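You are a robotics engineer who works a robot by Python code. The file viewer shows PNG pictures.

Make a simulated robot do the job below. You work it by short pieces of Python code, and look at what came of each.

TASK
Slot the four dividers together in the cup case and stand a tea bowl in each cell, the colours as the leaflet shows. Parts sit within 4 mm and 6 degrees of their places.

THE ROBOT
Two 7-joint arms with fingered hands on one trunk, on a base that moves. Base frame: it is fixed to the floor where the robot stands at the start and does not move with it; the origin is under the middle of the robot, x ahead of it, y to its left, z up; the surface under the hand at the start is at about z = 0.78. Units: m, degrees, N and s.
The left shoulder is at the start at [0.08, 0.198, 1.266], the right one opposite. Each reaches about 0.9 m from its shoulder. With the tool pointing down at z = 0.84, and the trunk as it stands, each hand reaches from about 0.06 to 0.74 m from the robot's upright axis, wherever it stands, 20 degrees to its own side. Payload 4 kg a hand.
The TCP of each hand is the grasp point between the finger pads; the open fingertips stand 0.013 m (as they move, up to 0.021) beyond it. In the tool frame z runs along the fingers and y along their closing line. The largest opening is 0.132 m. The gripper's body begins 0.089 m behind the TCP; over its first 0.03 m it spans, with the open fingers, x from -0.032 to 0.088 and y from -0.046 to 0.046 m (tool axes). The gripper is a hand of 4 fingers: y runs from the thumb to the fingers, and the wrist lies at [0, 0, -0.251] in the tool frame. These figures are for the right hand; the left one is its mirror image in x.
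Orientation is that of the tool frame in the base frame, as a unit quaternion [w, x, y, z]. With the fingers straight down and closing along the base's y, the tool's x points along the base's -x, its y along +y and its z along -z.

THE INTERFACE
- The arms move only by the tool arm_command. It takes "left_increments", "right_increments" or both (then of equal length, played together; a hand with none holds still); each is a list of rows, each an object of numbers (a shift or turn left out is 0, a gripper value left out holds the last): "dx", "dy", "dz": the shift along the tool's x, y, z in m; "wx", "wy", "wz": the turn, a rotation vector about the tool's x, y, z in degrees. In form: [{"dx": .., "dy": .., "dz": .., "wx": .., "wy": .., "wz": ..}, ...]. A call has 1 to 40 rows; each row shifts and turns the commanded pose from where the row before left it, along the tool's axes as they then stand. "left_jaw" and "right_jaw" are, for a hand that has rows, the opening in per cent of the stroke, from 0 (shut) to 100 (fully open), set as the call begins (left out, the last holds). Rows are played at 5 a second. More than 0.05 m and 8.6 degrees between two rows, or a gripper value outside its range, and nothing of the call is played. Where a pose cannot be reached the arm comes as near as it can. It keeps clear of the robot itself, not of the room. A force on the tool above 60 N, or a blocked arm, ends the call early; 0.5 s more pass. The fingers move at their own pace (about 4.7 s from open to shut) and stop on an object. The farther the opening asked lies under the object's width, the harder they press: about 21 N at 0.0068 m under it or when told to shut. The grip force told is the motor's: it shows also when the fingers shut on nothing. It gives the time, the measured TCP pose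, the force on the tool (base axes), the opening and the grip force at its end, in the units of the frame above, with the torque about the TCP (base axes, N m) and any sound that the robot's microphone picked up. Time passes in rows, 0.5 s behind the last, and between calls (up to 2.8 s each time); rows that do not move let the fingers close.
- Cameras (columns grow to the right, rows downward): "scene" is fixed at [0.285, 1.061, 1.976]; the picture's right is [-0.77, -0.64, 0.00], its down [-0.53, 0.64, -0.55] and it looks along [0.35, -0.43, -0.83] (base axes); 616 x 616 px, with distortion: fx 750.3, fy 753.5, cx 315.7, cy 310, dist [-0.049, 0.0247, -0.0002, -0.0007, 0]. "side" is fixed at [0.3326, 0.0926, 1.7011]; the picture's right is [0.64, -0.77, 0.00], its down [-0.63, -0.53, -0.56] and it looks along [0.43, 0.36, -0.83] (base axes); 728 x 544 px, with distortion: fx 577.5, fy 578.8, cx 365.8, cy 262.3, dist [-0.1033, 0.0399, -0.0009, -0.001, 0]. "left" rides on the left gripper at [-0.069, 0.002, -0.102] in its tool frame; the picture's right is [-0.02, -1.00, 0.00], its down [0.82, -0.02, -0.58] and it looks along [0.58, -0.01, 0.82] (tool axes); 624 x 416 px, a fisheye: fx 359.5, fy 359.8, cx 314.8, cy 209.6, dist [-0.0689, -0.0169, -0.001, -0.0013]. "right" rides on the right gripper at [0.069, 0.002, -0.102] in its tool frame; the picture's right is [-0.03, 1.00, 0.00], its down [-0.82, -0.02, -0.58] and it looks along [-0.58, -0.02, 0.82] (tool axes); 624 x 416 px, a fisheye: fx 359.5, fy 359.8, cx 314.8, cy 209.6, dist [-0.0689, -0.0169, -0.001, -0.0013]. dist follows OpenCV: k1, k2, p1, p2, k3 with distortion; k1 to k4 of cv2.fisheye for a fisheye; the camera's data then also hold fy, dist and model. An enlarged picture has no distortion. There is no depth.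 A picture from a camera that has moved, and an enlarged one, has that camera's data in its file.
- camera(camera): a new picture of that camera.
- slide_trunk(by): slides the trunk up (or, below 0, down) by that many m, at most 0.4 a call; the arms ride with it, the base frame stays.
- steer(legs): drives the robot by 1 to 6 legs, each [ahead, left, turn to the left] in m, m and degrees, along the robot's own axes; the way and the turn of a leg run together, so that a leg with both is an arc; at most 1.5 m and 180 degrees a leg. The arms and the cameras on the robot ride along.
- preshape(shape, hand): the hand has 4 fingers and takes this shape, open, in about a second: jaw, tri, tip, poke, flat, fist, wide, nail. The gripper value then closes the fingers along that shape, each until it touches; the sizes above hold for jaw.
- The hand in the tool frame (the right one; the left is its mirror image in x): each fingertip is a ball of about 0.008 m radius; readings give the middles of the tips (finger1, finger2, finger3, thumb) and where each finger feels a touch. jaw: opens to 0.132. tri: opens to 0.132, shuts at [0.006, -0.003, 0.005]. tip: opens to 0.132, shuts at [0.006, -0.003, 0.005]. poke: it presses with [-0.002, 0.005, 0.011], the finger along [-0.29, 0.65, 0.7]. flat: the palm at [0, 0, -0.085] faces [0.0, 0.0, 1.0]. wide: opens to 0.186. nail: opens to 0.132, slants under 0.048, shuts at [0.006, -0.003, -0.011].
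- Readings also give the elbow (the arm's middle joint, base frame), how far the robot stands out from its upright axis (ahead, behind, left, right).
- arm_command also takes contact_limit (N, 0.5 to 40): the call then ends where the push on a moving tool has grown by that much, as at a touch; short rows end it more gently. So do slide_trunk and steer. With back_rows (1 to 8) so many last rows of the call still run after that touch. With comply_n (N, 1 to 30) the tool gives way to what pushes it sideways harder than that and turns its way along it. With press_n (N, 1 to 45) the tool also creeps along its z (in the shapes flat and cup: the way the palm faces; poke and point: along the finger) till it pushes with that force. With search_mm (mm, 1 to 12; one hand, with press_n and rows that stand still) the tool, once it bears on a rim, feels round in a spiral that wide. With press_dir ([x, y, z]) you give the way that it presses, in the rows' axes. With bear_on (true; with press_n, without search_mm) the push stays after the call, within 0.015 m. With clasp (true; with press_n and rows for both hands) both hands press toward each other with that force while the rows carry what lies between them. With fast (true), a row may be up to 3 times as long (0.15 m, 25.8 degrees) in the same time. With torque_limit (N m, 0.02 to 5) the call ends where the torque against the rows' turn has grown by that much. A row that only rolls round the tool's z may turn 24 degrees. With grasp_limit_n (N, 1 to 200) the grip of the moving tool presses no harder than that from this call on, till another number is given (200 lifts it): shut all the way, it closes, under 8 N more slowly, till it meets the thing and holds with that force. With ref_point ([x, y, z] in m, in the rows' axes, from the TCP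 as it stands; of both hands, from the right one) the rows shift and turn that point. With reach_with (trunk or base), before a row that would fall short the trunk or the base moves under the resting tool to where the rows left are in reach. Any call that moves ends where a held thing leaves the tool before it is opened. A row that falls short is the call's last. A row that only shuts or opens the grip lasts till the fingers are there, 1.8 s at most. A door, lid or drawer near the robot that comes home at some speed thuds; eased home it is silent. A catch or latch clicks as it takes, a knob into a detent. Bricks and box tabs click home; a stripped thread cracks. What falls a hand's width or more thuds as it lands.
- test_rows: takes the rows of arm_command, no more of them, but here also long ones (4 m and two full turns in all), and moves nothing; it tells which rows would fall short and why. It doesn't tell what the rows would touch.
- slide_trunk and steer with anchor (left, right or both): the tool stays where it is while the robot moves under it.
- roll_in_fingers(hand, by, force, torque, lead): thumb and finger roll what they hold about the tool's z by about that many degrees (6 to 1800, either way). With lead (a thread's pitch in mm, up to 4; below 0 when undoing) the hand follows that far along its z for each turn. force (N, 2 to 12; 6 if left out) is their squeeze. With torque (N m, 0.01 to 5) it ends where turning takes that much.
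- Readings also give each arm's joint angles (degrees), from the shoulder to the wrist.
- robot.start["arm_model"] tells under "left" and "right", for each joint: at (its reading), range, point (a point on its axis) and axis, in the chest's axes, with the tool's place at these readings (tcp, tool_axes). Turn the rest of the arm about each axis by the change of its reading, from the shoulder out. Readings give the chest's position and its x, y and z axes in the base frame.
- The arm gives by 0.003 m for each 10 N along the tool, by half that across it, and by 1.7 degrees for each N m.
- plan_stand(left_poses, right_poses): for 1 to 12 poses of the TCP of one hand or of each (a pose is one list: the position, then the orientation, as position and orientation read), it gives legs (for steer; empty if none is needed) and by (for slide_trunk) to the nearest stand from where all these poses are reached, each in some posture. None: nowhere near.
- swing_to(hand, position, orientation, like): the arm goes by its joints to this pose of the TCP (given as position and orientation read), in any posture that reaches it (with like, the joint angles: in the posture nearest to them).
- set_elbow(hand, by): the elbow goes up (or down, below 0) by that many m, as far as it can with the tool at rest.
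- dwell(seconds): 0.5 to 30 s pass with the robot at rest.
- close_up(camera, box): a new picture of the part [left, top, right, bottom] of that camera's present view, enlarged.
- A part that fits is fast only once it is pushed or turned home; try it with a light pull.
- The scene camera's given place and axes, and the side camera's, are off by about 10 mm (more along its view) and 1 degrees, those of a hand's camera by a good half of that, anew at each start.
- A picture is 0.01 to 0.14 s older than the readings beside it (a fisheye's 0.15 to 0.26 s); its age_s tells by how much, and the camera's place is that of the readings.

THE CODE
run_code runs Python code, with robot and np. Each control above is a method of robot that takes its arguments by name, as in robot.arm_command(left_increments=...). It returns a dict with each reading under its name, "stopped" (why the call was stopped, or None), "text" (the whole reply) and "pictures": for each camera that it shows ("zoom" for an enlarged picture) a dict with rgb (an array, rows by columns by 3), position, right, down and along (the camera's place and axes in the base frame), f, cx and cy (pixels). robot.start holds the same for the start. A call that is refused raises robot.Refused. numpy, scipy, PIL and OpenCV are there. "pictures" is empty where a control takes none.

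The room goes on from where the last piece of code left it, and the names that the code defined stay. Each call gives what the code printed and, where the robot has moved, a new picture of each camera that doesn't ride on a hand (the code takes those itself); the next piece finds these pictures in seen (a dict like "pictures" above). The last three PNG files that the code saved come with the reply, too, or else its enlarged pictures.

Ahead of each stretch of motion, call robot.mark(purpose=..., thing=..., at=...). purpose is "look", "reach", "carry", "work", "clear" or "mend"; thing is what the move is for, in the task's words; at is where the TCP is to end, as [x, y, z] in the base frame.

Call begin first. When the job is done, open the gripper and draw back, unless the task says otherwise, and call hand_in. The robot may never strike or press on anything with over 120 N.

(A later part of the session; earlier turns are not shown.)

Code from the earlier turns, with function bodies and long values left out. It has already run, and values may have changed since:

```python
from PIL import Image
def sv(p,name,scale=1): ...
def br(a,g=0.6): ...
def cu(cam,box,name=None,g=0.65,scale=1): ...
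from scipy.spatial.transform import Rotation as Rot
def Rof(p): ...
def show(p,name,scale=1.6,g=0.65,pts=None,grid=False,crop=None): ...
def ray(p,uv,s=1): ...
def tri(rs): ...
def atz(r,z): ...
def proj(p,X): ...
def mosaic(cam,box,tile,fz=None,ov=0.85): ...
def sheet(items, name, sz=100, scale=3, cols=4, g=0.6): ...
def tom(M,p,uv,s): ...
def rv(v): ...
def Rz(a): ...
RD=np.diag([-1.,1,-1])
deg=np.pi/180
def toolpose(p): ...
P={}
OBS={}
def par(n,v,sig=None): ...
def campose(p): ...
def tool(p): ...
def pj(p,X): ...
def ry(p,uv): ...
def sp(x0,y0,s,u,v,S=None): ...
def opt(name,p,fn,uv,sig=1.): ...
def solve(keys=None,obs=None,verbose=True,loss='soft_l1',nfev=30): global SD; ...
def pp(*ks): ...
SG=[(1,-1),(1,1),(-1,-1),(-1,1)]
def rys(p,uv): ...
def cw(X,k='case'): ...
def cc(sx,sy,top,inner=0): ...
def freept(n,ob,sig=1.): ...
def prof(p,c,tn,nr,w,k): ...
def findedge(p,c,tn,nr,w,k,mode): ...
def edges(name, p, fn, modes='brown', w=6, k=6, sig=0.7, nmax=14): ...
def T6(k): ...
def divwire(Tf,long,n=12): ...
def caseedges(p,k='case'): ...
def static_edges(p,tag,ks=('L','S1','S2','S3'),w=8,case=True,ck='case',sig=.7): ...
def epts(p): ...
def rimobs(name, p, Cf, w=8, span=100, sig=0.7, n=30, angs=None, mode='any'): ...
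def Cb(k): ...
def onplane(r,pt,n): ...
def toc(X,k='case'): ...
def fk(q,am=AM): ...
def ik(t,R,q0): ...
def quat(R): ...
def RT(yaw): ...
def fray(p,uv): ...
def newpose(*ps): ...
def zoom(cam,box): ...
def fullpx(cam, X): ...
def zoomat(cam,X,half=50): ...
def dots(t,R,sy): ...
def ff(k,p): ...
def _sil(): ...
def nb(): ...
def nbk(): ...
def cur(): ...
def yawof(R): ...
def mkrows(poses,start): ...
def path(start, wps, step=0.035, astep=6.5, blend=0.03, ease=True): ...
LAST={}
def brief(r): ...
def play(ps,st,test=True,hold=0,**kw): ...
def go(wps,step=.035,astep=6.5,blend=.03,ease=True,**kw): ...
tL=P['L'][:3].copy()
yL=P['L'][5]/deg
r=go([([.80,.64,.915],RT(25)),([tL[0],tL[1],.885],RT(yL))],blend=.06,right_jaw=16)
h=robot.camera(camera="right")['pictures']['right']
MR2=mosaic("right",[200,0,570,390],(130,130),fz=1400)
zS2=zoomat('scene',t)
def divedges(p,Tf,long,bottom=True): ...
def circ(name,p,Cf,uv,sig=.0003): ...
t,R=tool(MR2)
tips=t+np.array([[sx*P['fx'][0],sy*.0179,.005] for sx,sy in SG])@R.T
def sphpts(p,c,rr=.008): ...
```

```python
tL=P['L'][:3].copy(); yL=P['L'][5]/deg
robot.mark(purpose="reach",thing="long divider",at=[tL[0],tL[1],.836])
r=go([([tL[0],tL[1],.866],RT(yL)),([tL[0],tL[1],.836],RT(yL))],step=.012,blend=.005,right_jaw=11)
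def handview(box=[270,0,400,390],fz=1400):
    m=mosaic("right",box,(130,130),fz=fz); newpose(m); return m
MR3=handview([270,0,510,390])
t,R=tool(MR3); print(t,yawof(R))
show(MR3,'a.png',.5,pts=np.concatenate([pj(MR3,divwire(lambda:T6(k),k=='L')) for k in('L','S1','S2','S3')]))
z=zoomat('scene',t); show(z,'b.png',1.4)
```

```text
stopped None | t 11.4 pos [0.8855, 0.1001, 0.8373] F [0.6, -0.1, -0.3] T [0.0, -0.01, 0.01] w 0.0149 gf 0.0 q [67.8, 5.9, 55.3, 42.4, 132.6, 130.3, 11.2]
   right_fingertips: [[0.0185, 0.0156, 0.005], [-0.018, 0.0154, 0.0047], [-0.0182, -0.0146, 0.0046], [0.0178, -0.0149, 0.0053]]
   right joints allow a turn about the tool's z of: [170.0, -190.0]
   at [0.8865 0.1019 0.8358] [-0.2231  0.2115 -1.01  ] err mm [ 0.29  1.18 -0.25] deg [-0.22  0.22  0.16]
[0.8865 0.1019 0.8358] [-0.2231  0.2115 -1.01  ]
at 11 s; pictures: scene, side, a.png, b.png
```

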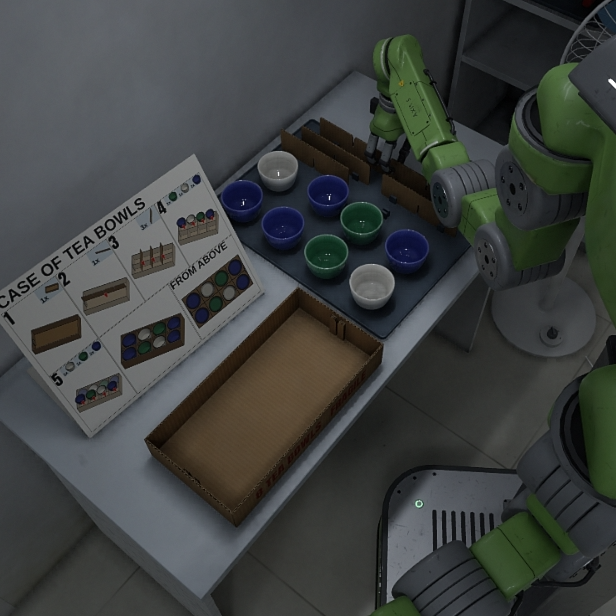

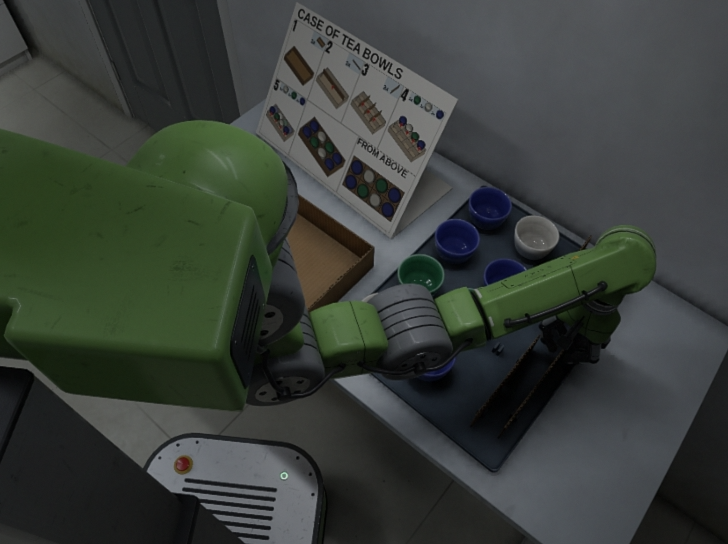

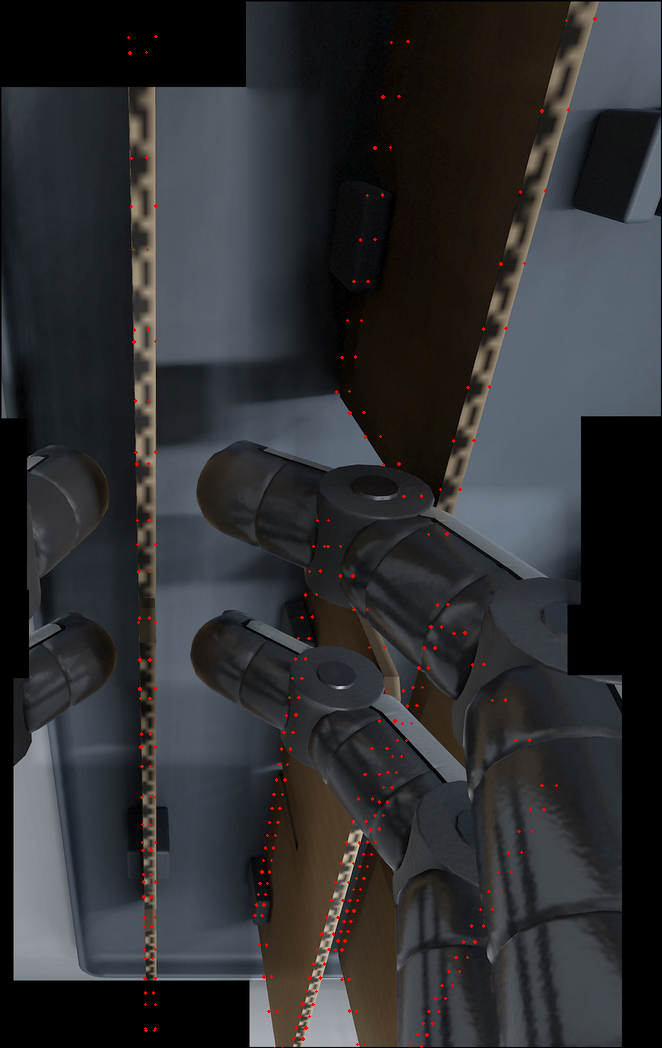

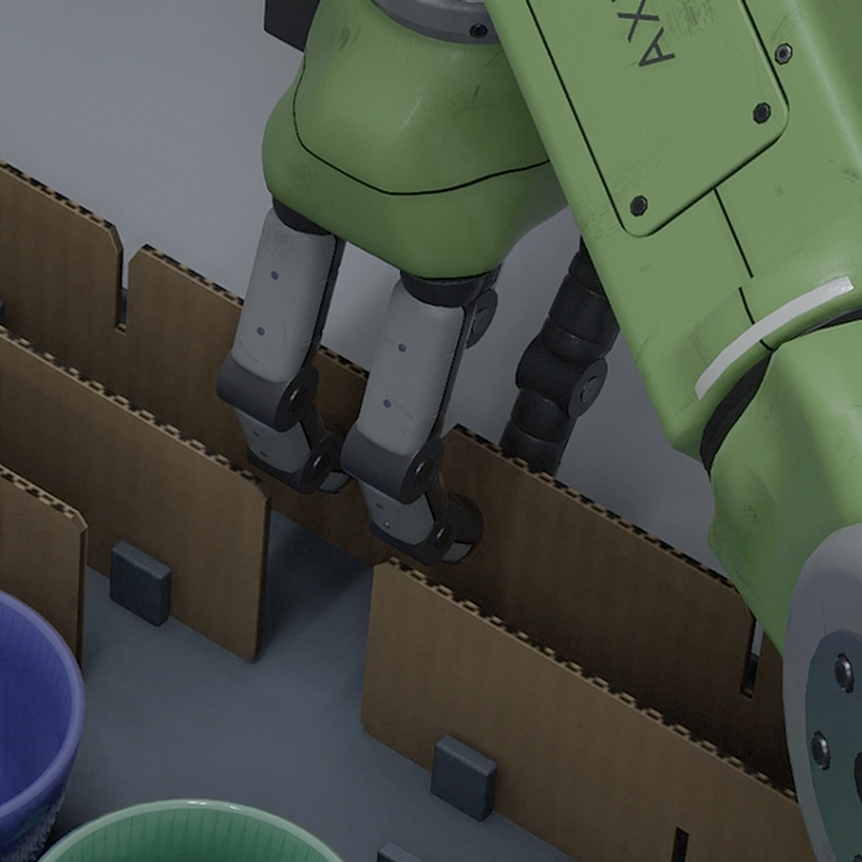

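```python
print(static_edges(MR3,'R3',ks=('L','S1'),w=6,sig=1.5,case=False))
r=play([(t+[0,-.001,0],R)],(t,R),hold=3,right_jaw=0,grasp_limit_n=15)
MR4=handview(); t,R=tool(MR4)
show(MR4,'a.png',.5,pts=pj(MR4,divwire(lambda:T6('L'),True)))
```

```text
{'L': 21, 'S1': 26}
stopped None | t 12.6 pos [0.8873, 0.1007, 0.8373] F [0.2, 0.2, 0.3] T [0.03, 0.02, 0.03] w 0.0 gf 15.0 q [67.9, 6.0, 55.2, 42.3, 132.6, 130.3, 11.1]
   right_mean force: [-0.08, 0.25, -0.08]
   right_fingertips: [[0.0184, 0.007, 0.0051], [-0.0181, 0.0074, 0.0047], [-0.0179, -0.006, 0.0048], [0.0183, -0.0061, 0.0057]]
   right_touch: [[0.019, 0.0023, 0.005], [-0.0178, 0.0019, 0.0054], [-0.0184, -0.0004, 0.0051], [0.0181, -0.0005, 0.0041]]
   right joints allow a turn about the tool's z of: [170.0, -190.0]
   at [0.8858 0.1    0.8349] [-0.2753  0.274  -1.125 ] err mm [-0.62 -0.93 -0.87] deg [-0.05  0.06 -0.11]
at 13 s; pictures: scene, side, a.png
```

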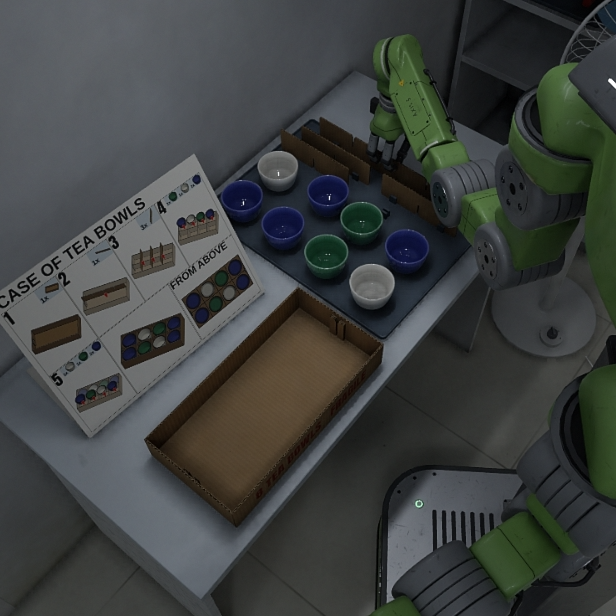

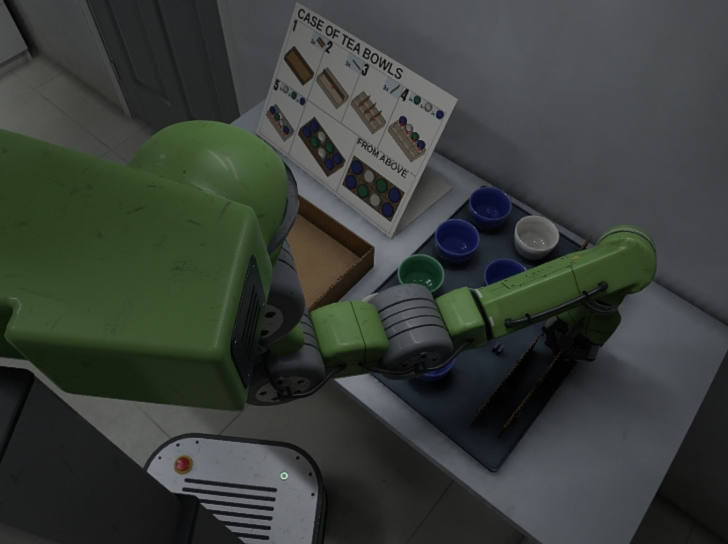

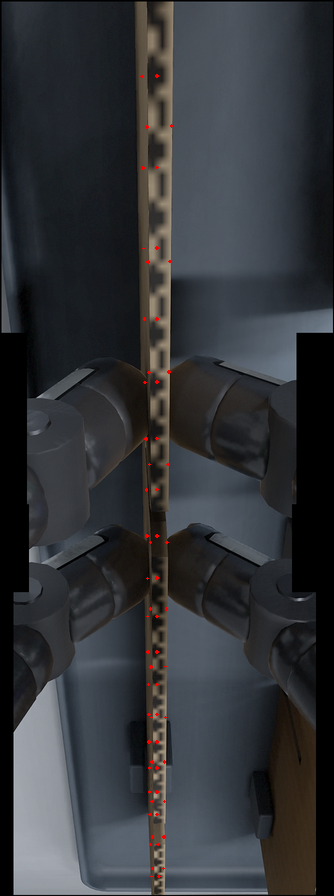

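```python
lfn=np.cross(P['faTR']-P['faBL'],P['lfTR']-P['faBL']); lfn/=np.linalg.norm(lfn); lfn*=-np.sign(lfn[0]); print(lfn,P['faBL'],P['faTR'])
def leafclear(X):
    X=np.atleast_2d(X); d=(X-P['faBL'])@lfn; dy=np.maximum(.472-X[:,1],0); dz=np.maximum(X[:,2]-1.05,0)
    return np.min(np.sqrt(np.maximum(d,0)**2+dy**2+dz**2))
t,R=tool(MR4); tl,Rl=T6('L')
gt,gR=R.T@(tl-t),R.T@Rl     # divider in tool
print(gt,Rot.from_matrix(RD@gR).as_rotvec()/deg)
def tool_for(tw,Rw,gt,gR):
    Rt=Rw@gR.T; return np.array(tw)-Rt@gt,Rt
cy_=P['case'][3]
goal=tool_for([P['case'][0],P['case'][1],.918],Rz(cy_+np.pi/2),gt,gR)
st=cur()
ps=path(st,[(t+[0,0,.025],R)],step=.007,ease=False)
ps+=path(ps[-1],[(t+[0,0,.09],R),([.765,.35,.925],RT(58)),goal],step=.03,astep=6,blend=.012)
print(len(ps),min(leafclear(divwire(lambda:(a+b@gt,b@gR),True)) for a,b in ps)); print(np.array([a for a,b in ps[:10]]))
robot.mark(purpose="carry",thing="long divider",at=[float(goal[0][0]),float(goal[0][1]),.835])
r=play(ps,st)
```

```text
[-0.8643  0.0693  0.4982] [0.9216 0.638  0.8097] [0.9452 0.4982 0.8701]
[-0.0003  0.0007 -0.0083] [ 0.1728 -0.2057 -0.0487]
28 0.03498647488965183
[[0.8858 0.1    0.8411]
 [0.8858 0.1    0.8474]
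 [0.8858 0.1    0.8536]
 [0.8858 0.1    0.8599]
 [0.8858 0.1    0.875 ]
 [0.8858 0.1    0.9052]
 [0.8816 0.1088 0.9248]
 [0.8693 0.1341 0.9249]
 [0.8571 0.1595 0.9249]
 [0.8448 0.1848 0.9249]]
Traceback (most recent call last):
  File "code23", line 18, in <module>
    r=play(ps,st)
  File "code18", line 12, in play
    if 'would fall short' in tx: raise RuntimeError(tx)
                                 ^^^^^^^^^^^^^^^^^^^^^^
RuntimeError: right hand would fall short: row 15, 16, 17, 18, 19, 20, 21, 22, 23, 24, 25, 26, 27 (row 15: the arm would meet the robot's body; short by 0.028 m and 6.0 degrees; another posture of the arm reaches the last pose; with reach_with the robot looks for a place from which the rows are in reach)
right fingertips at the last pose, as now bent (base frame): [[0.722, 0.648, 0.908], [0.722, 0.684, 0.908], [0.735, 0.684, 0.908], [0.735, 0.648, 0.908]]
at 13 s; pictures: scene, side
```

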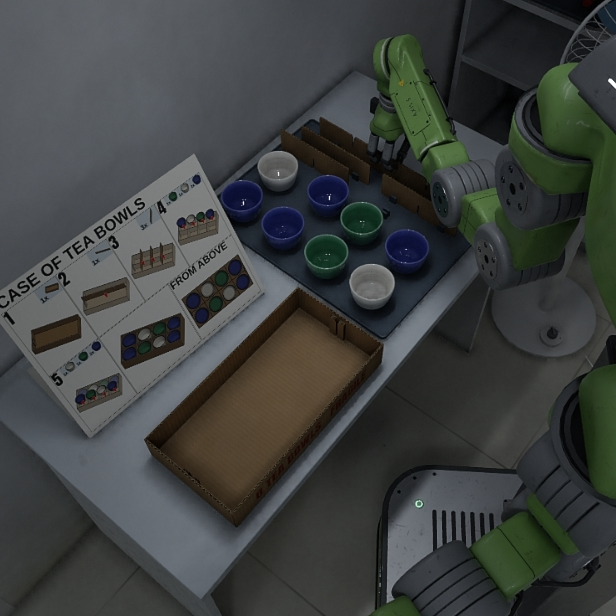

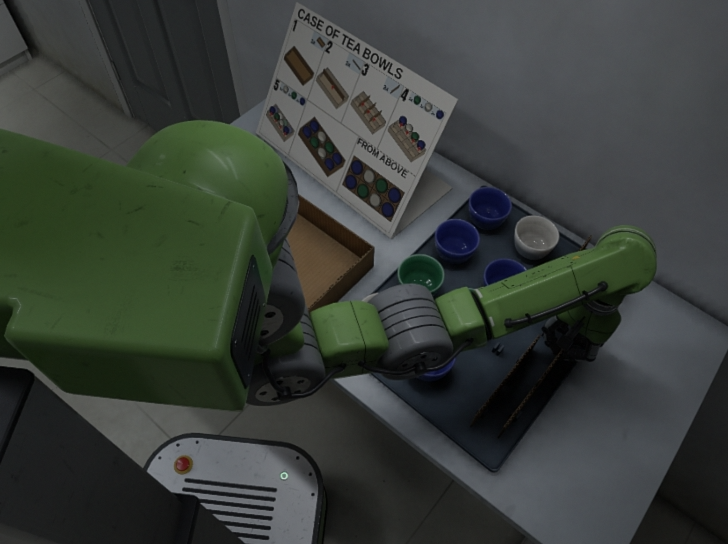

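```python
import re
def tst(wps,st=None,**kw):
    st=st or cur(); ps=path(st,wps,step=.045,astep=8,blend=0,ease=False)
    tx=robot.test_rows(right_increments=mkrows(ps,st))['text']
    m=re.search(r'fall short: row (\d+)',tx)
    return (None,'') if not m else (ps[int(m.group(1))-1][0].round(3),re.search(r'\((row[^;]*;[^;]*)',tx).group(1))
st=cur()
for z in(.835,.91):
    for y in(.27,.37,.45,.52,.57,.62,.67):
        print(z,y,tst([([.88,y,z],RT(30)),([.78,y,z],RT(30)),([.74,y,z],RT(30)),([.71,y,z],RT(30)),([.675,y,z],RT(30))],st))
```

```text
0.835 0.27 (None, '')
0.835 0.37 (array([0.675, 0.37 , 0.835]), "row 11: the arm would meet the robot's body; short by 0.032 m and 0.0 degrees")
0.835 0.45 (array([0.675, 0.45 , 0.835]), "row 13: the arm would meet the robot's body; short by 0.029 m and 0.0 degrees")
0.835 0.52 (None, '')
0.835 0.57 (None, '')
0.835 0.62 (None, '')
0.835 0.67 (None, '')
0.91 0.27 (array([0.718, 0.27 , 0.91 ]), "row 8: the arm would meet the robot's body; short by 0.039 m and 0.0 degrees")
0.91 0.37 (array([0.764, 0.37 , 0.91 ]), "row 9: the arm would meet the robot's body; short by 0.042 m and 0.0 degrees")
0.91 0.45 (array([0.762, 0.45 , 0.91 ]), "row 11: the arm would meet the robot's body; short by 0.031 m and 0.0 degrees")
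0.91 0.52 (None, '')
0.91 0.57 (None, '')
0.91 0.62 (None, '')
0.91 0.67 (None, '')
at 13 s; pictures: scene, side
```

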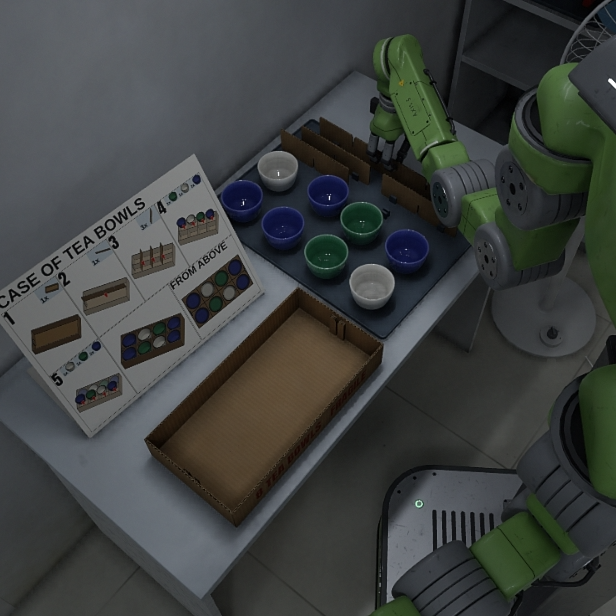

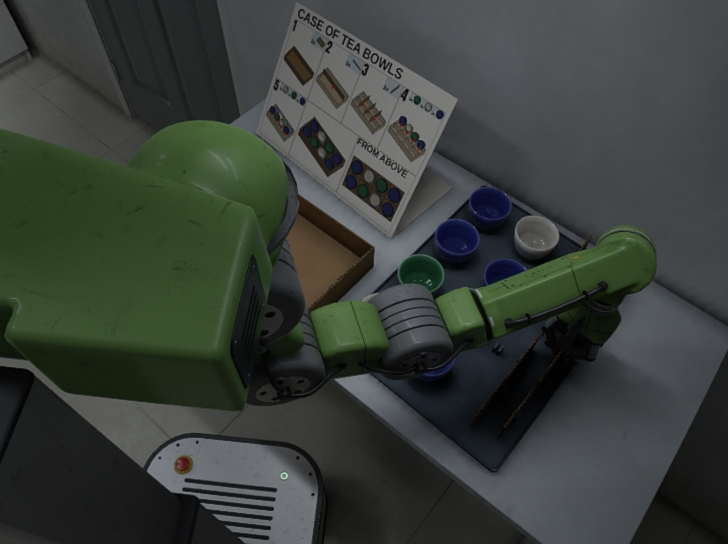

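```python
t,R=st=cur()
ps=path(st,[(t+[0,0,.025],R)],step=.007,ease=False)
ps+=path(ps[-1],[(t+[0,0,.084],R),([.803,.37,.917],RT(74)),([.78,.5,.914],RT(86)),goal],step=.03,astep=6.5,blend=.012)
print(len(ps),min(leafclear(divwire(lambda:(a+b@gt,b@gR),True)) for a,b in ps))
assert min(leafclear(divwire(lambda:(a+b@gt,b@gR),True)) for a,b in ps)>.03
robot.mark(purpose="carry",thing="long divider",at=[float(goal[0][0]),float(goal[0][1]),.835])
r=play(ps,st)
```

```text
30 0.017208421103458518
Traceback (most recent call last):
  File "code25", line 6, in <module>
    assert min(leafclear(divwire(lambda:(a+b@gt,b@gR),True)) for a,b in ps)>.03
           ^^^^^^^^^^^^^^^^^^^^^^^^^^^^^^^^^^^^^^^^^^^^^^^^^^^^^^^^^^^^^^^^^^^^
AssertionError
at 13 s; pictures: none, as the robot has not moved
```

```python
t,R=st=cur()
ps=path(st,[(t+[0,0,.025],R)],step=.007,ease=False)
ps+=path(ps[-1],[(t+[0,0,.084],R),([.808,.30,.917],RT(72)),([.795,.46,.914],RT(88)),goal],step=.03,astep=7,blend=.012)
cl=min(leafclear(divwire(lambda:(a+b@gt,b@gR),True)) for a,b in ps); print(len(ps),cl); assert cl>.03
robot.mark(purpose="carry",thing="long divider",at=[float(goal[0][0]),float(goal[0][1]),.835])
r=play(ps,st)
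```

```text
31 0.04052966543276341
Traceback (most recent call last):
  File "code26", line 7, in <module>
    r=play(ps,st)
  File "code18", line 12, in play
    if 'would fall short' in tx: raise RuntimeError(tx)
                                 ^^^^^^^^^^^^^^^^^^^^^^
RuntimeError: right hand would fall short: row 18, 19, 20, 21, 22, 23, 24, 25, 26, 27, 28, 29, 30, 31 (row 18: the arm would meet the robot's body; short by 0.017 m and 2.0 degrees; another posture of the arm reaches the last pose; with reach_with the robot looks for a place from which the rows are in reach)
right fingertips at the last pose, as now bent (base frame): [[0.722, 0.648, 0.909], [0.722, 0.684, 0.909], [0.735, 0.684, 0.909], [0.735, 0.648, 0.909]]
at 13 s; pictures: scene, side
```

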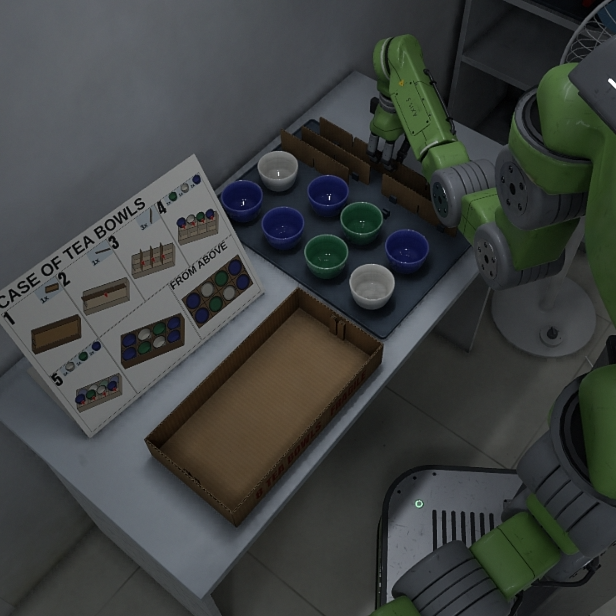

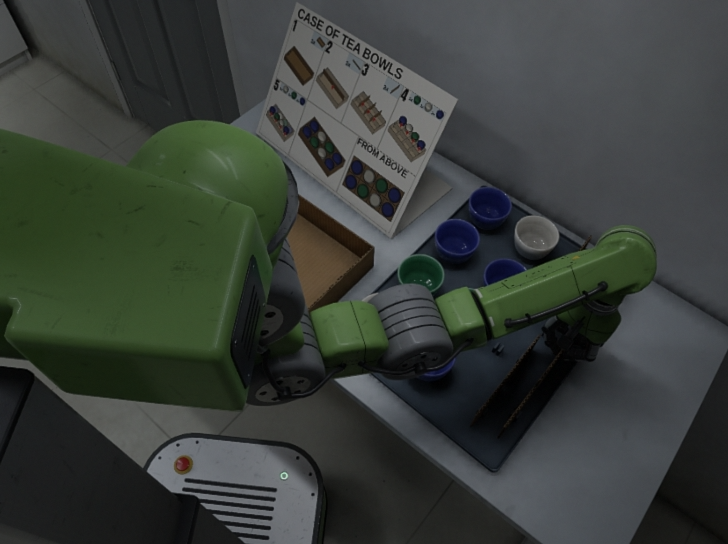

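```python
def ok(ps,st): return 'would fall short' not in robot.test_rows(right_increments=mkrows(ps,st))['text']
t,R=st=cur()
for xm in(.82,.83,.84,.85):
    ps=path(st,[(t+[0,0,.025],R)],step=.007,ease=False)
    ps+=path(ps[-1],[(t+[0,0,.082],R),([xm+.008,.29,.914],RT(76)),([xm-.005,.46,.912],RT(90)),goal],step=.03,astep=7,blend=.012)
    cl=min(leafclear(divwire(lambda:(a+b@gt,b@gR),True)) for a,b in ps); o=ok(ps,st); print(xm,len(ps),cl,o)
    if o and cl>.03:
        robot.mark(purpose="carry",thing="long divider",at=[float(goal[0][0]),float(goal[0][1]),.835])
        r=play(ps,st); break
```

```text
0.82 32 0.041074596714479515 True
stopped None | t 20.2 pos [0.7297, 0.6666, 0.9139] F [0.2, 0.0, 0.1] T [-0.03, 0.05, -0.02] w 0.0 gf 14.8 q [-14.9, -22.3, 83.5, 54.5, 113.4, 155.5, -16.4]
   right_fingertips: [[0.0184, 0.007, 0.0051], [-0.0181, 0.0074, 0.0047], [-0.0179, -0.006, 0.0048], [0.0183, -0.0061, 0.0057]]
   right_touch: [[0.0179, 0.0024, 0.005], [-0.0177, 0.0019, 0.0039], [-0.0175, -0.0013, 0.005], [0.0177, -0.0017, 0.0049]]
   right joints allow a turn about the tool's z of: [190.0, -160.0]
   at [0.7297 0.667  0.9127] [-0.0878  0.0547 89.8915] err mm [1.47 1.6  2.99] deg [0.15 0.08 0.02]
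at 20 s; pictures: scene, side
```

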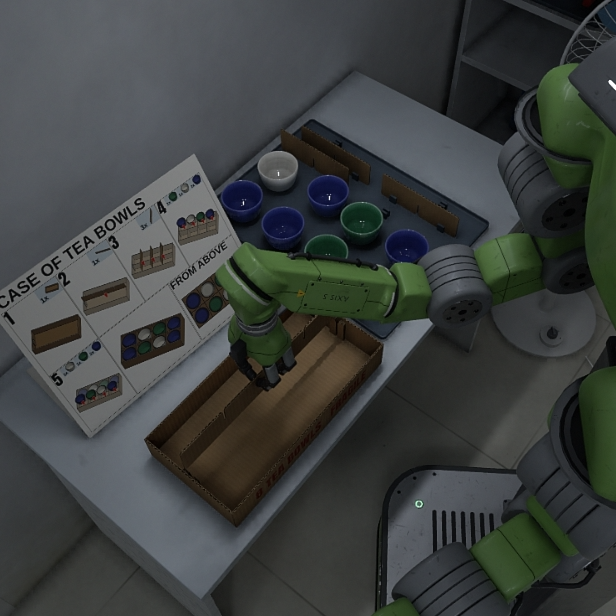

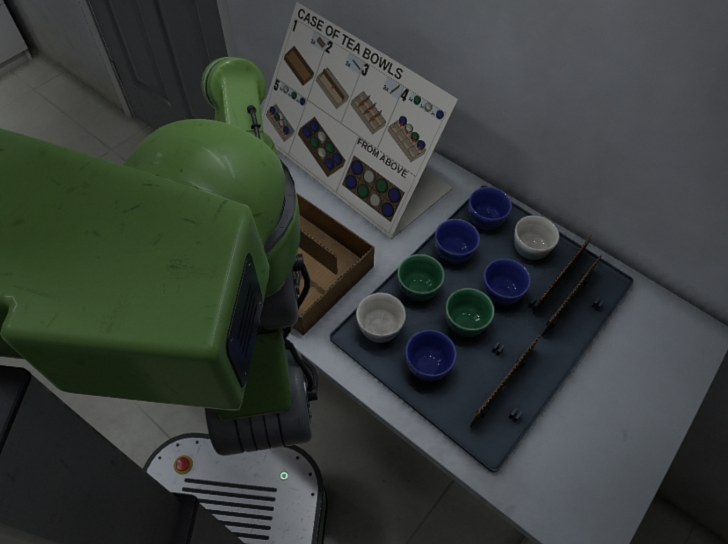

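```python
MR5=handview([60,0,570,390],fz=1200); t,R=tool(MR5)
MS5=mosaic("scene",[140,280,390,530],(100,100)); zD5=zoom('side',[280,200,404,293+30])
par('gL',np.r_[gt,Rot.from_matrix(RD@gR).as_rotvec()],[.001]*3+[2*deg,.5*deg,.5*deg])
def held(p,k):
    def f():
        t,R=tool(p); return t+R@P[k][:3],R@RD@rv(P[k][3:])
    return f
W=divwire(held(MR5,'gL'),True)
def casewire(k='case'):
    W_,L_,H_,t_=P['cd']; X=[]
    for s in(-1,1):
        X+=[[s*W_/2,y,H_] for y in np.linspace(-L_/2,L_/2,21)]+[[x,s*L_/2,H_] for x in np.linspace(-W_/2,W_/2,11)]
    return cw(X,k)
show(MS5,'a.png',.8,pts=pj(MS5,W)); show(zD5,'b.png',1.5,pts=pj(zD5,W)); show(MR5,'c.png',.4,pts=pj(MR5,np.r_[W,casewire()]))
print(MR5['rgb'].shape)
```

```text
(2272, 2943, 3)
at 20 s; pictures: a.png, b.png, c.png
```

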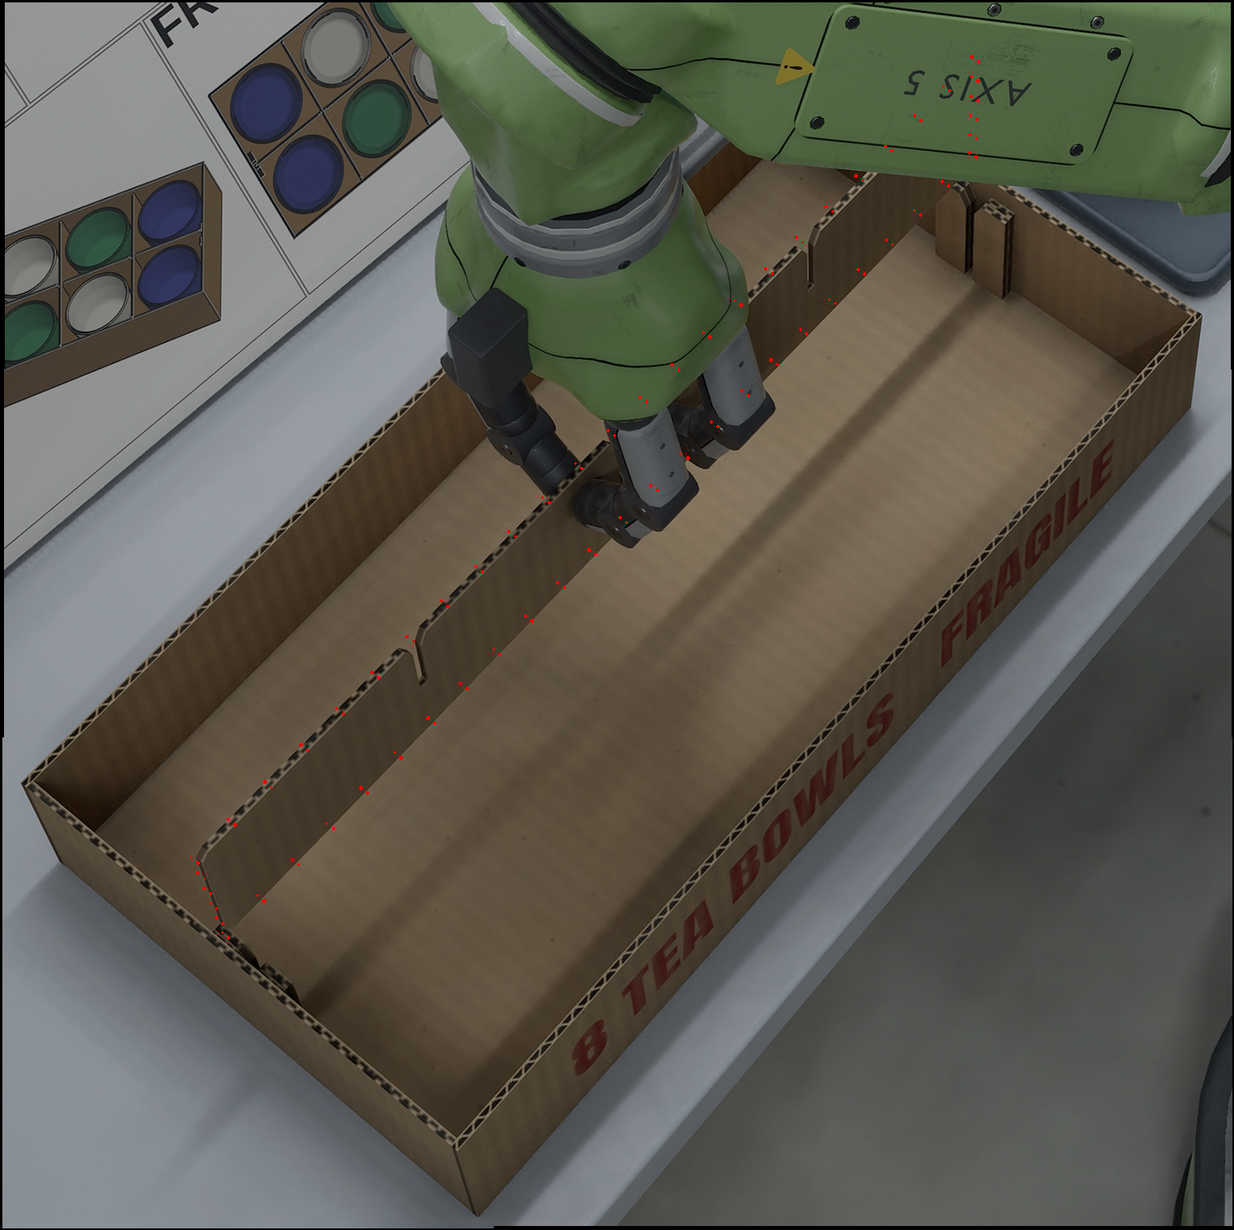

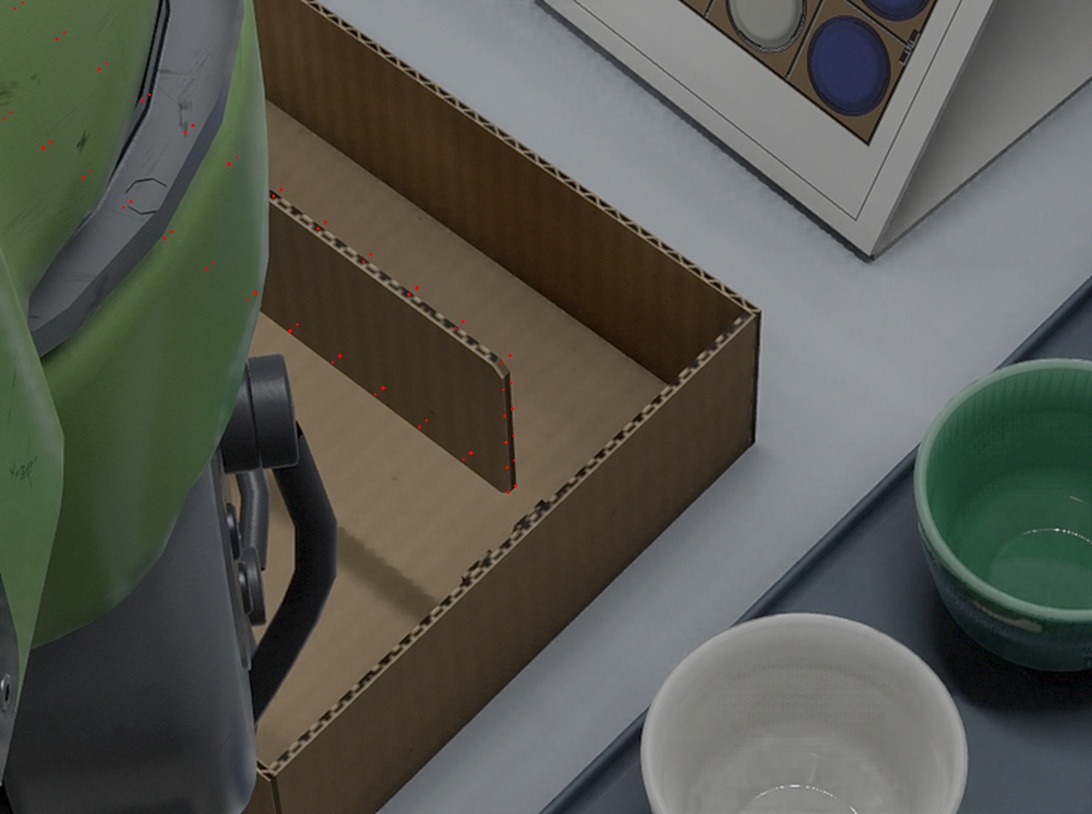

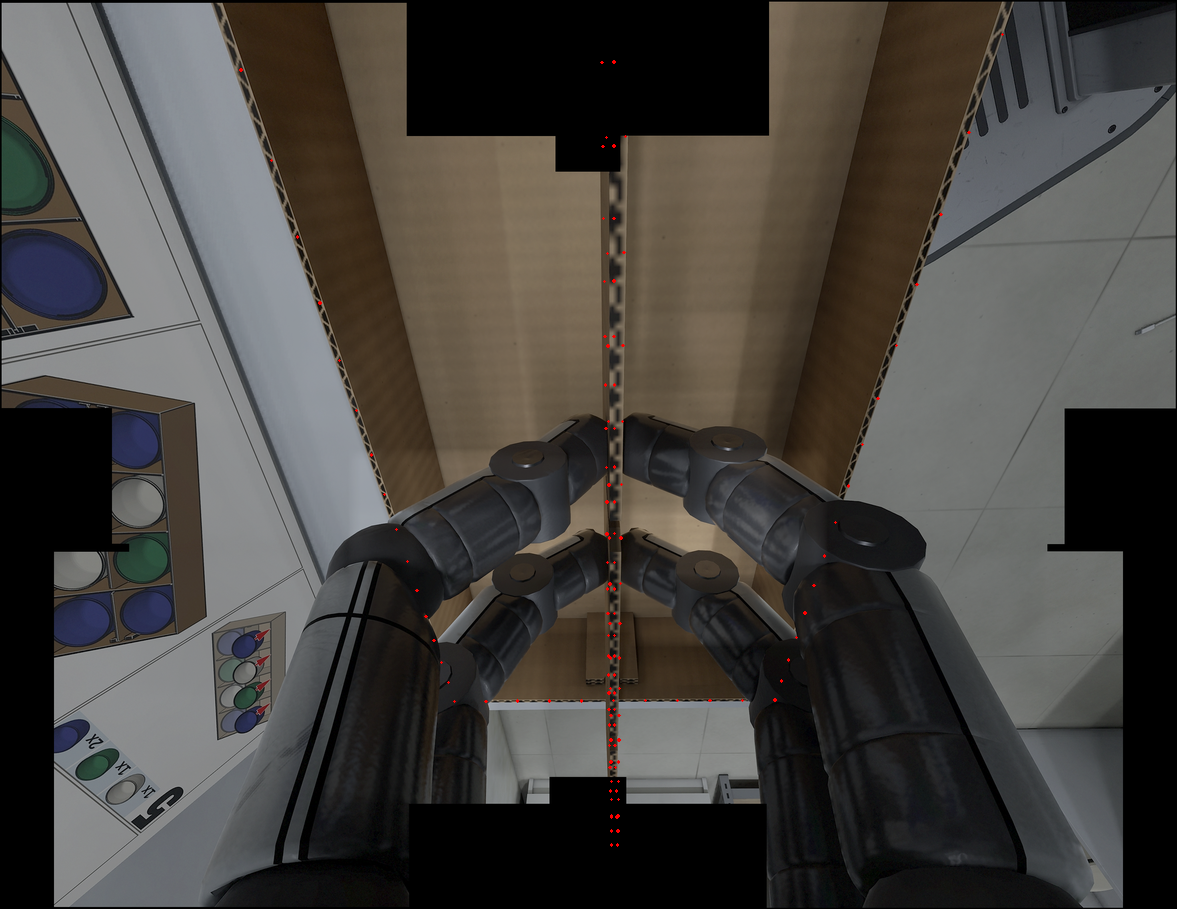

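```python
def seg(Tf,E):
    E=np.array(E,float)
    def fn():
        t,R=Tf(); return E@R.T+t
    return fn
Tf=held(MR5,'gL'); l=P['dd'][0]/2;H=P['dd'][2];h=.0015
# visible face for scene & side is +v (towards the robot)
for w in(8,4):
    print(edges('hL_Sb',MS5,seg(Tf,[[[.05,h,-H],[l-.01,h,-H],[.1,h,0]],[[-.14,h,-H],[-.05,h,-H],[-.1,h,0]]]),'+',w=w),
      edges('hL_Db',zD5,seg(Tf,[[[-l+.01,h,-H],[-.09,h,-H],[-.1,h,0]],[[-l,-h,-.01],[-l,-h,-.05],[-.1,0,-.03]]]),'+',w=w),
      edges('hL_Se',MS5,seg(Tf,[[[l,-h,-.01],[l,-h,-.05],[.1,0,-.03]]]),'+',w=w),
      edges('hL_Rb',MR5,seg(Tf,[[[-.06,-h,-H],[-.005,-h,-H],[-.03,0,-H]]]),'+',w=w*2,sig=1.5),
      static_edges(MR5,'R5',ks=(),w=w*2,sig=1.5))
    solve(keys=nbk(),obs=nb())
pp('gL','case','cd','dd','he',MR5['pose'])
def dpts(Tf,long):
    t,R=Tf(); l=P['dd'][0 if long else 1]/2;H=P['dd'][2];h=.0015;X=[]
    for v in(-h,h):
        for u in np.arange(-l,l+1e-4,l/40): X+=[[u,v,0],[u,v,-H]]
        for z in np.linspace(-H,0,13): X+=[[-l,v,z],[l,v,z]]
        for c in([-.096,0,.096] if long else [0]):
            for z in(np.linspace(-.03,-.006,5) if long else np.linspace(-.054,-.03,5)): X+=[[c-.0019,v,z],[c+.0019,v,z]]
    return np.array(X)@R.T+t
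t_,R_=Tf(); W=dpts(Tf,True)
def at(p,X,W): return (p,pj(p,X)[0],'',pj(p,W))
sheet([at(MS5,t_+R_@[l,0,-.03],W),at(MS5,t_+R_@[.096,0,-.02],W),at(MS5,t_+R_@[-.096,0,-.02],W),at(zD5,t_+R_@[-l,0,-.03],W),at(MR5,t_+R_@[-.04,0,0],W),at(MR5,t_+R_@[.1,0,0],W)],'a.png',sz=110,scale=4,cols=3)
print('divider in case',toc(t_),Rot.from_matrix(Rz(P['case'][3]+np.pi/2).T@R_).as_rotvec()/deg)
```

```text
26 18 5 14 {'case': 27}
cost 259.8 n 1111 {'e_S3_S': 1.7, 'e_L_R0': 2.1, 'e_S2_R0': 1.3, 'hL_Db': 1.5}
26 18 4 14 {'case': 28}
cost 251.6 n 1111 {'e_S3_S': 1.7, 'e_L_R0': 2.1, 'e_S2_R0': 1.3}
gL [ 0.001   0.001  -0.0089 -0.0204 -0.0054 -0.0058] +- [0.0004 0.0004 0.0006 0.0064 0.0046 0.0019]
case [ 0.7278  0.6657  0.7793 -0.0032] +- [0.0002 0.0002 0.0007 0.0005]
cd [0.1949 0.387  0.0656 0.003 ] +- [0.0001 0.0002 0.0002 0.0005]
dd [0.3793 0.1871 0.0599 0.0029] +- [0.0003 0.0001 0.0002 0.    ]
he [ 0.0072 -0.0043  0.0028 -0.0095 -0.0166 -0.0008] +- [0.0002 0.0002 0.0006 0.0009 0.0009 0.0005]
p5 [-0.0006  0.0001 -0.0009  0.0014  0.0004 -0.0003] +- [0.0003 0.0003 0.0003 0.001  0.0009 0.0007]
divider in case [0.0003 0.0003 0.1415] [-1.2332 -0.3365 -0.2786]
at 20 s; pictures: a.png
```

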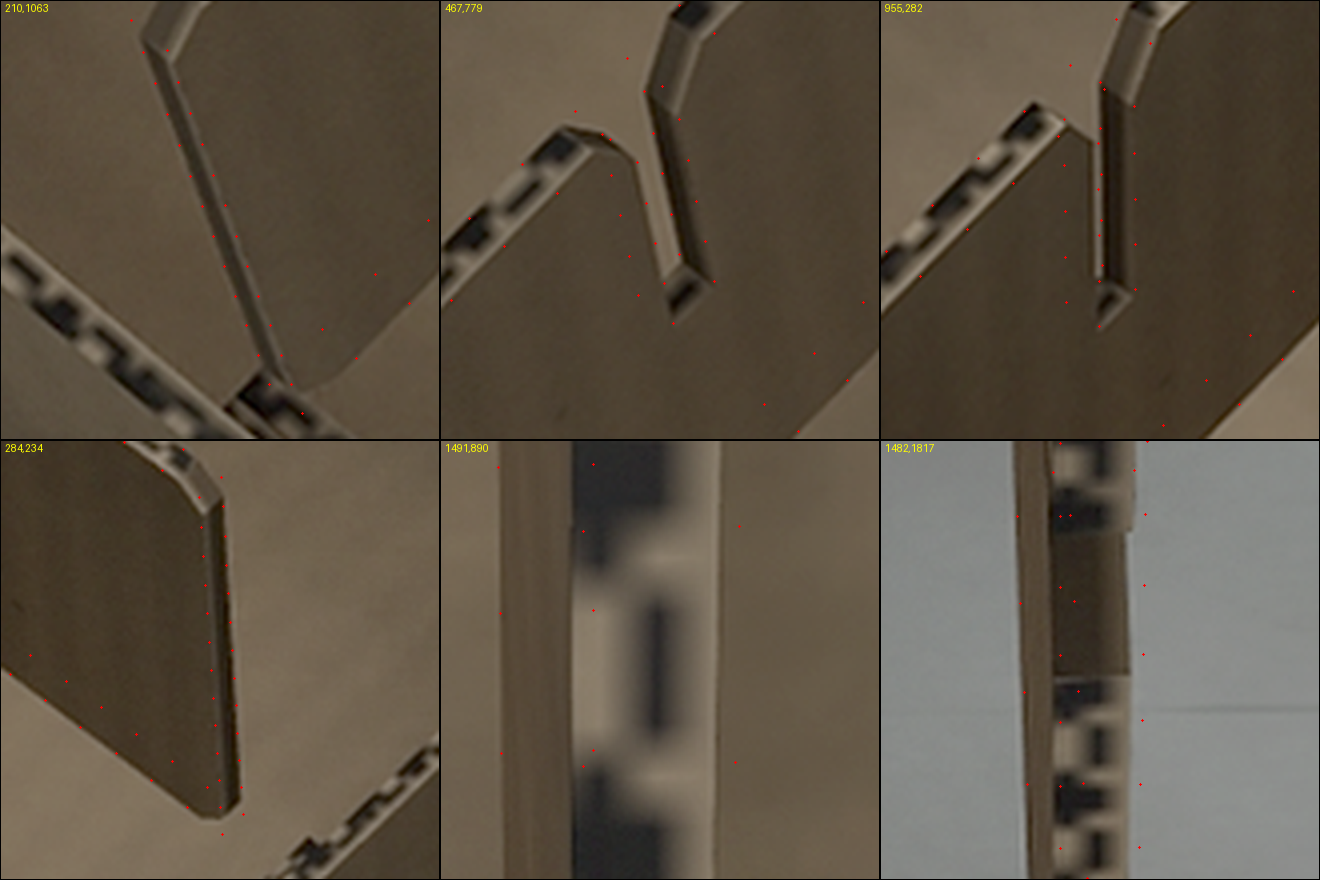

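```python
def manual_edge(name,p,fn,pts,ids,sig=1.):
    pts=np.array(pts);ids=np.array(ids)
    def res():
        E=np.array(fn()); q=pj(p,E.reshape(-1,3)).reshape(len(E),-1,2)[ids]; t=q[:,1]-q[:,0]; t/=np.linalg.norm(t,axis=1)[:,None]; d=pts-q[:,0]
        return (t[:,0]*d[:,1]-t[:,1]*d[:,0])/sig
    OBS[name]=res
manual_edge('hL_Rt',MR5,seg(Tf,[[[-.05,-.0015,0],[.1,-.0015,0]],[[-.05,.0015,0],[.1,.0015,0]]]),[sp(1491,890,4,133,220),sp(1491,890,4,281,220),sp(1482,1817,4,172,260),sp(1482,1817,4,251,260)],[0,1,0,1],.5)
manual_edge('hL_Ss',MS5,seg(Tf,[[[.096+.0019,.0015,0],[.096+.0019,.0015,-.03]],[[.096-.0019,.0015,0],[.096-.0019,.0015,-.03]],[[-.096-.0019,.0015,0],[-.096-.0019,.0015,-.03]],[[-.096-.0019,-.0015,0],[-.096-.0019,-.0015,-.03]],[[.096-.0019,-.0015,0],[.096-.0019,-.0015,-.03]]]),
  [sp(467,779,4,232,114),sp(467,779,4,271,283),sp(955,282,4,247,104),sp(955,282,4,251,296),sp(955,282,4,219,85),sp(467,779,4,205,92)],[1,1,2,2,3,4],.7)
solve(keys=nbk(),obs=nb()); pp('gL',MR5['pose'])
t_,R_=Tf(); print('divider in case',toc(t_),Rot.from_matrix(Rz(P['case'][3]+np.pi/2).T@R_).as_rotvec()/deg)
# divider pose relative to the *reported* tool pose here
def grel(p,Tf):
    t,R=toolpose(p); a,b=Tf(); return R.T@(a-t),R.T@b
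gt,gR=grel(MR5,Tf)
def incase(gt,gR,yaw0,k='case'):
    t,R=cur(); a,b=t+R@gt,R@gR; l=P['dd'][0 if yaw0 else 1]/2
    print('top centre',toc(a,k)*1000,'rot',Rot.from_matrix(Rz(P[k][3]+yaw0).T@b).as_rotvec()/deg,'\n bottom ends',toc(a+b@[-l,0,-.06],k)*1000,toc(a+b@[l,0,-.06],k)*1000)
goal=tool_for(cw([0,0,.0656+.06+.003])[0],Rz(P['case'][3]+np.pi/2),gt,gR)
r=go([goal],step=.006)
incase(gt,gR,np.pi/2)
```

```text
cost 256.9 n 1121 {'e_S3_S': 1.7, 'e_L_R0': 2.1, 'e_S2_R0': 1.3}
gL [ 0.0008  0.0007 -0.0087 -0.0157 -0.0046 -0.0062] +- [0.0003 0.0001 0.0006 0.0013 0.0021 0.0007]
p5 [-0.0004  0.0001 -0.0009  0.0016  0.0005 -0.0001] +- [0.0002 0.0003 0.0003 0.0011 0.0008 0.0007]
divider in case [0.0006 0.0004 0.1413] [-0.9559 -0.3003 -0.2934]
stopped None | t 21.5 pos [0.7281, 0.6665, 0.8996] F [-0.3, -0.7, -0.6] T [-0.01, -0.02, -0.01] w 0.0 gf 14.9 q [-14.7, -21.7, 80.7, 55.8, 114.9, 154.2, -15.5]
   right_fingertips: [[0.0184, 0.007, 0.0051], [-0.0181, 0.0074, 0.0047], [-0.0179, -0.006, 0.0048], [0.0183, -0.0061, 0.0057]]
   right_touch: [[0.0175, 0.0022, 0.005], [-0.0175, 0.0028, 0.0049], [-0.0179, -0.0006, 0.0051], [0.0179, -0.0009, 0.0046]]
   right joints allow a turn about the tool's z of: [190.0, -160.0]
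   at [0.7297 0.6652 0.8999] [ 0.4437  0.3355 90.1178] err mm [ 0.73 -1.4  -0.09] deg [ 0.02 -0.43 -0.07]
top centre [  0.6789  -1.3944 128.5048] rot [-0.4255 -0.0184 -0.068 ] 
 bottom ends [   0.8997 -191.0715   68.4446] [  1.3493 188.3206  68.5682]
at 21 s; pictures: scene, side
```

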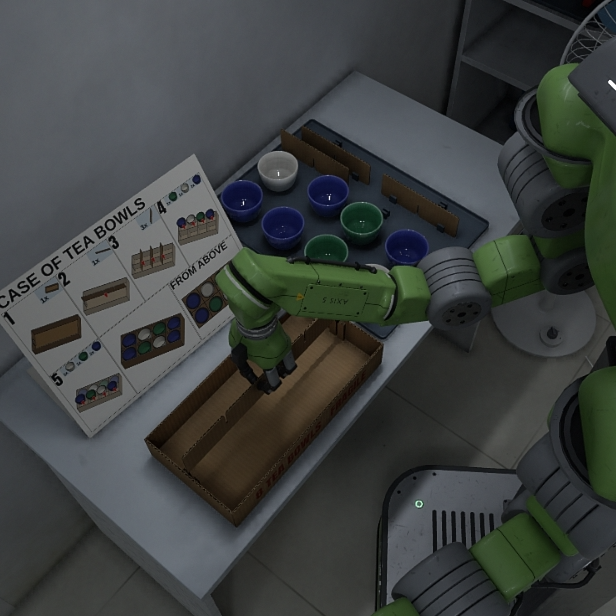

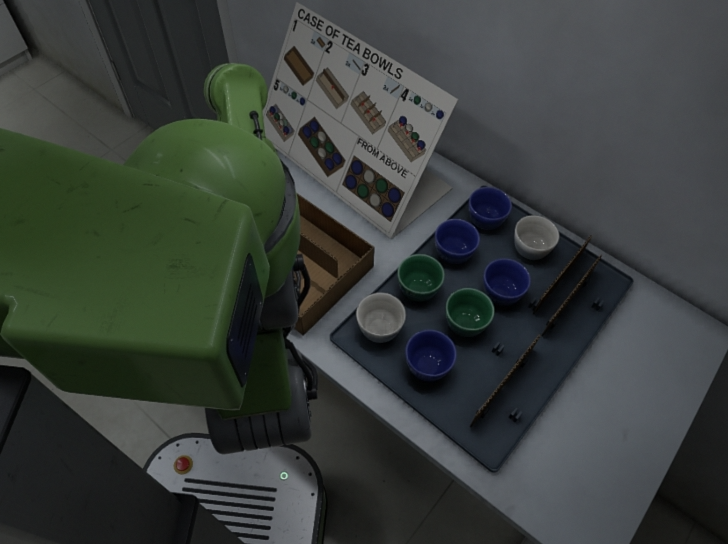

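```python
incase(gt,gR,np.pi/2)
goal=tool_for(cw([0,-.0003,.0656+.06+.001])[0],Rz(P['case'][3]+np.pi/2),gt,gR)
g2=(goal[0]+[0,0,-.026],goal[1])
st=cur(); ps=[goal]+path(goal,[g2],step=.004,ease=False)
r=play(ps,st,hold=2,contact_limit=4)
incase(gt,gR,np.pi/2)
a=zoomat('scene',cw([0,.19,.06])[0]); b=zoomat('scene',cw([0,-.19,.04])[0]); c=zoomat('side',cw([0,-.19,.06])[0],45); d=zoom('right',[280,260,390,370])
def strip(ps,name,hh=600,cols=2,g=.6):
    ims=[Image.fromarray(br(p['rgb'],g)) for p in ps]; ims=[i.resize((int(i.width*hh/i.height),hh),Image.LANCZOS) for i in ims]
    rows=[ims[i:i+cols] for i in range(0,len(ims),cols)]
    o=Image.new('RGB',(max(sum(i.width for i in r) for r in rows),hh*len(rows)))
    for j,r in enumerate(rows):
        x=0
        for i in r: o.paste(i,(x,j*hh)); x+=i.width
    o.save(name)
strip([a,b,c,d],'a.png')
```

```text
top centre [  0.6789  -1.3944 128.5048] rot [-0.4255 -0.0184 -0.068 ] 
 bottom ends [   0.8997 -191.0715   68.4446] [  1.3493 188.3206  68.5682]
stopped None | t 23.6 pos [0.7282, 0.6655, 0.8732] F [0.6, 0.3, -0.1] T [0.0, -0.01, 0.0] w 0.0 gf 15.0 q [-14.5, -19.9, 73.5, 59.1, 118.9, 150.1, -12.1]
   right_mean force: [-0.2, -0.21, -0.17]
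   right_fingertips: [[0.0184, 0.007, 0.0051], [-0.0181, 0.0074, 0.0047], [-0.0179, -0.006, 0.0048], [0.0183, -0.0061, 0.0057]]
   right_touch: [[0.0179, 0.0015, 0.0052], [-0.0176, 0.0015, 0.0045], [-0.0181, -0.0011, 0.0052], [0.0174, -0.0017, 0.0053]]
   right joints allow a turn about the tool's z of: [190.0, -170.0]
   at [0.7273 0.6665 0.8722] [ 1.2106  0.3366 90.1461] err mm [-1.66  0.2   0.2 ] deg [ 0.01  0.34 -0.04]
top centre [ -1.6195  -0.1066 100.8102] rot [ 0.3414 -0.0128 -0.0443] 
 bottom ends [  -2.1237 -189.7892   40.7693] [ -1.8302 189.6031  40.8531]
at 24 s; pictures: scene, side, a.png
```

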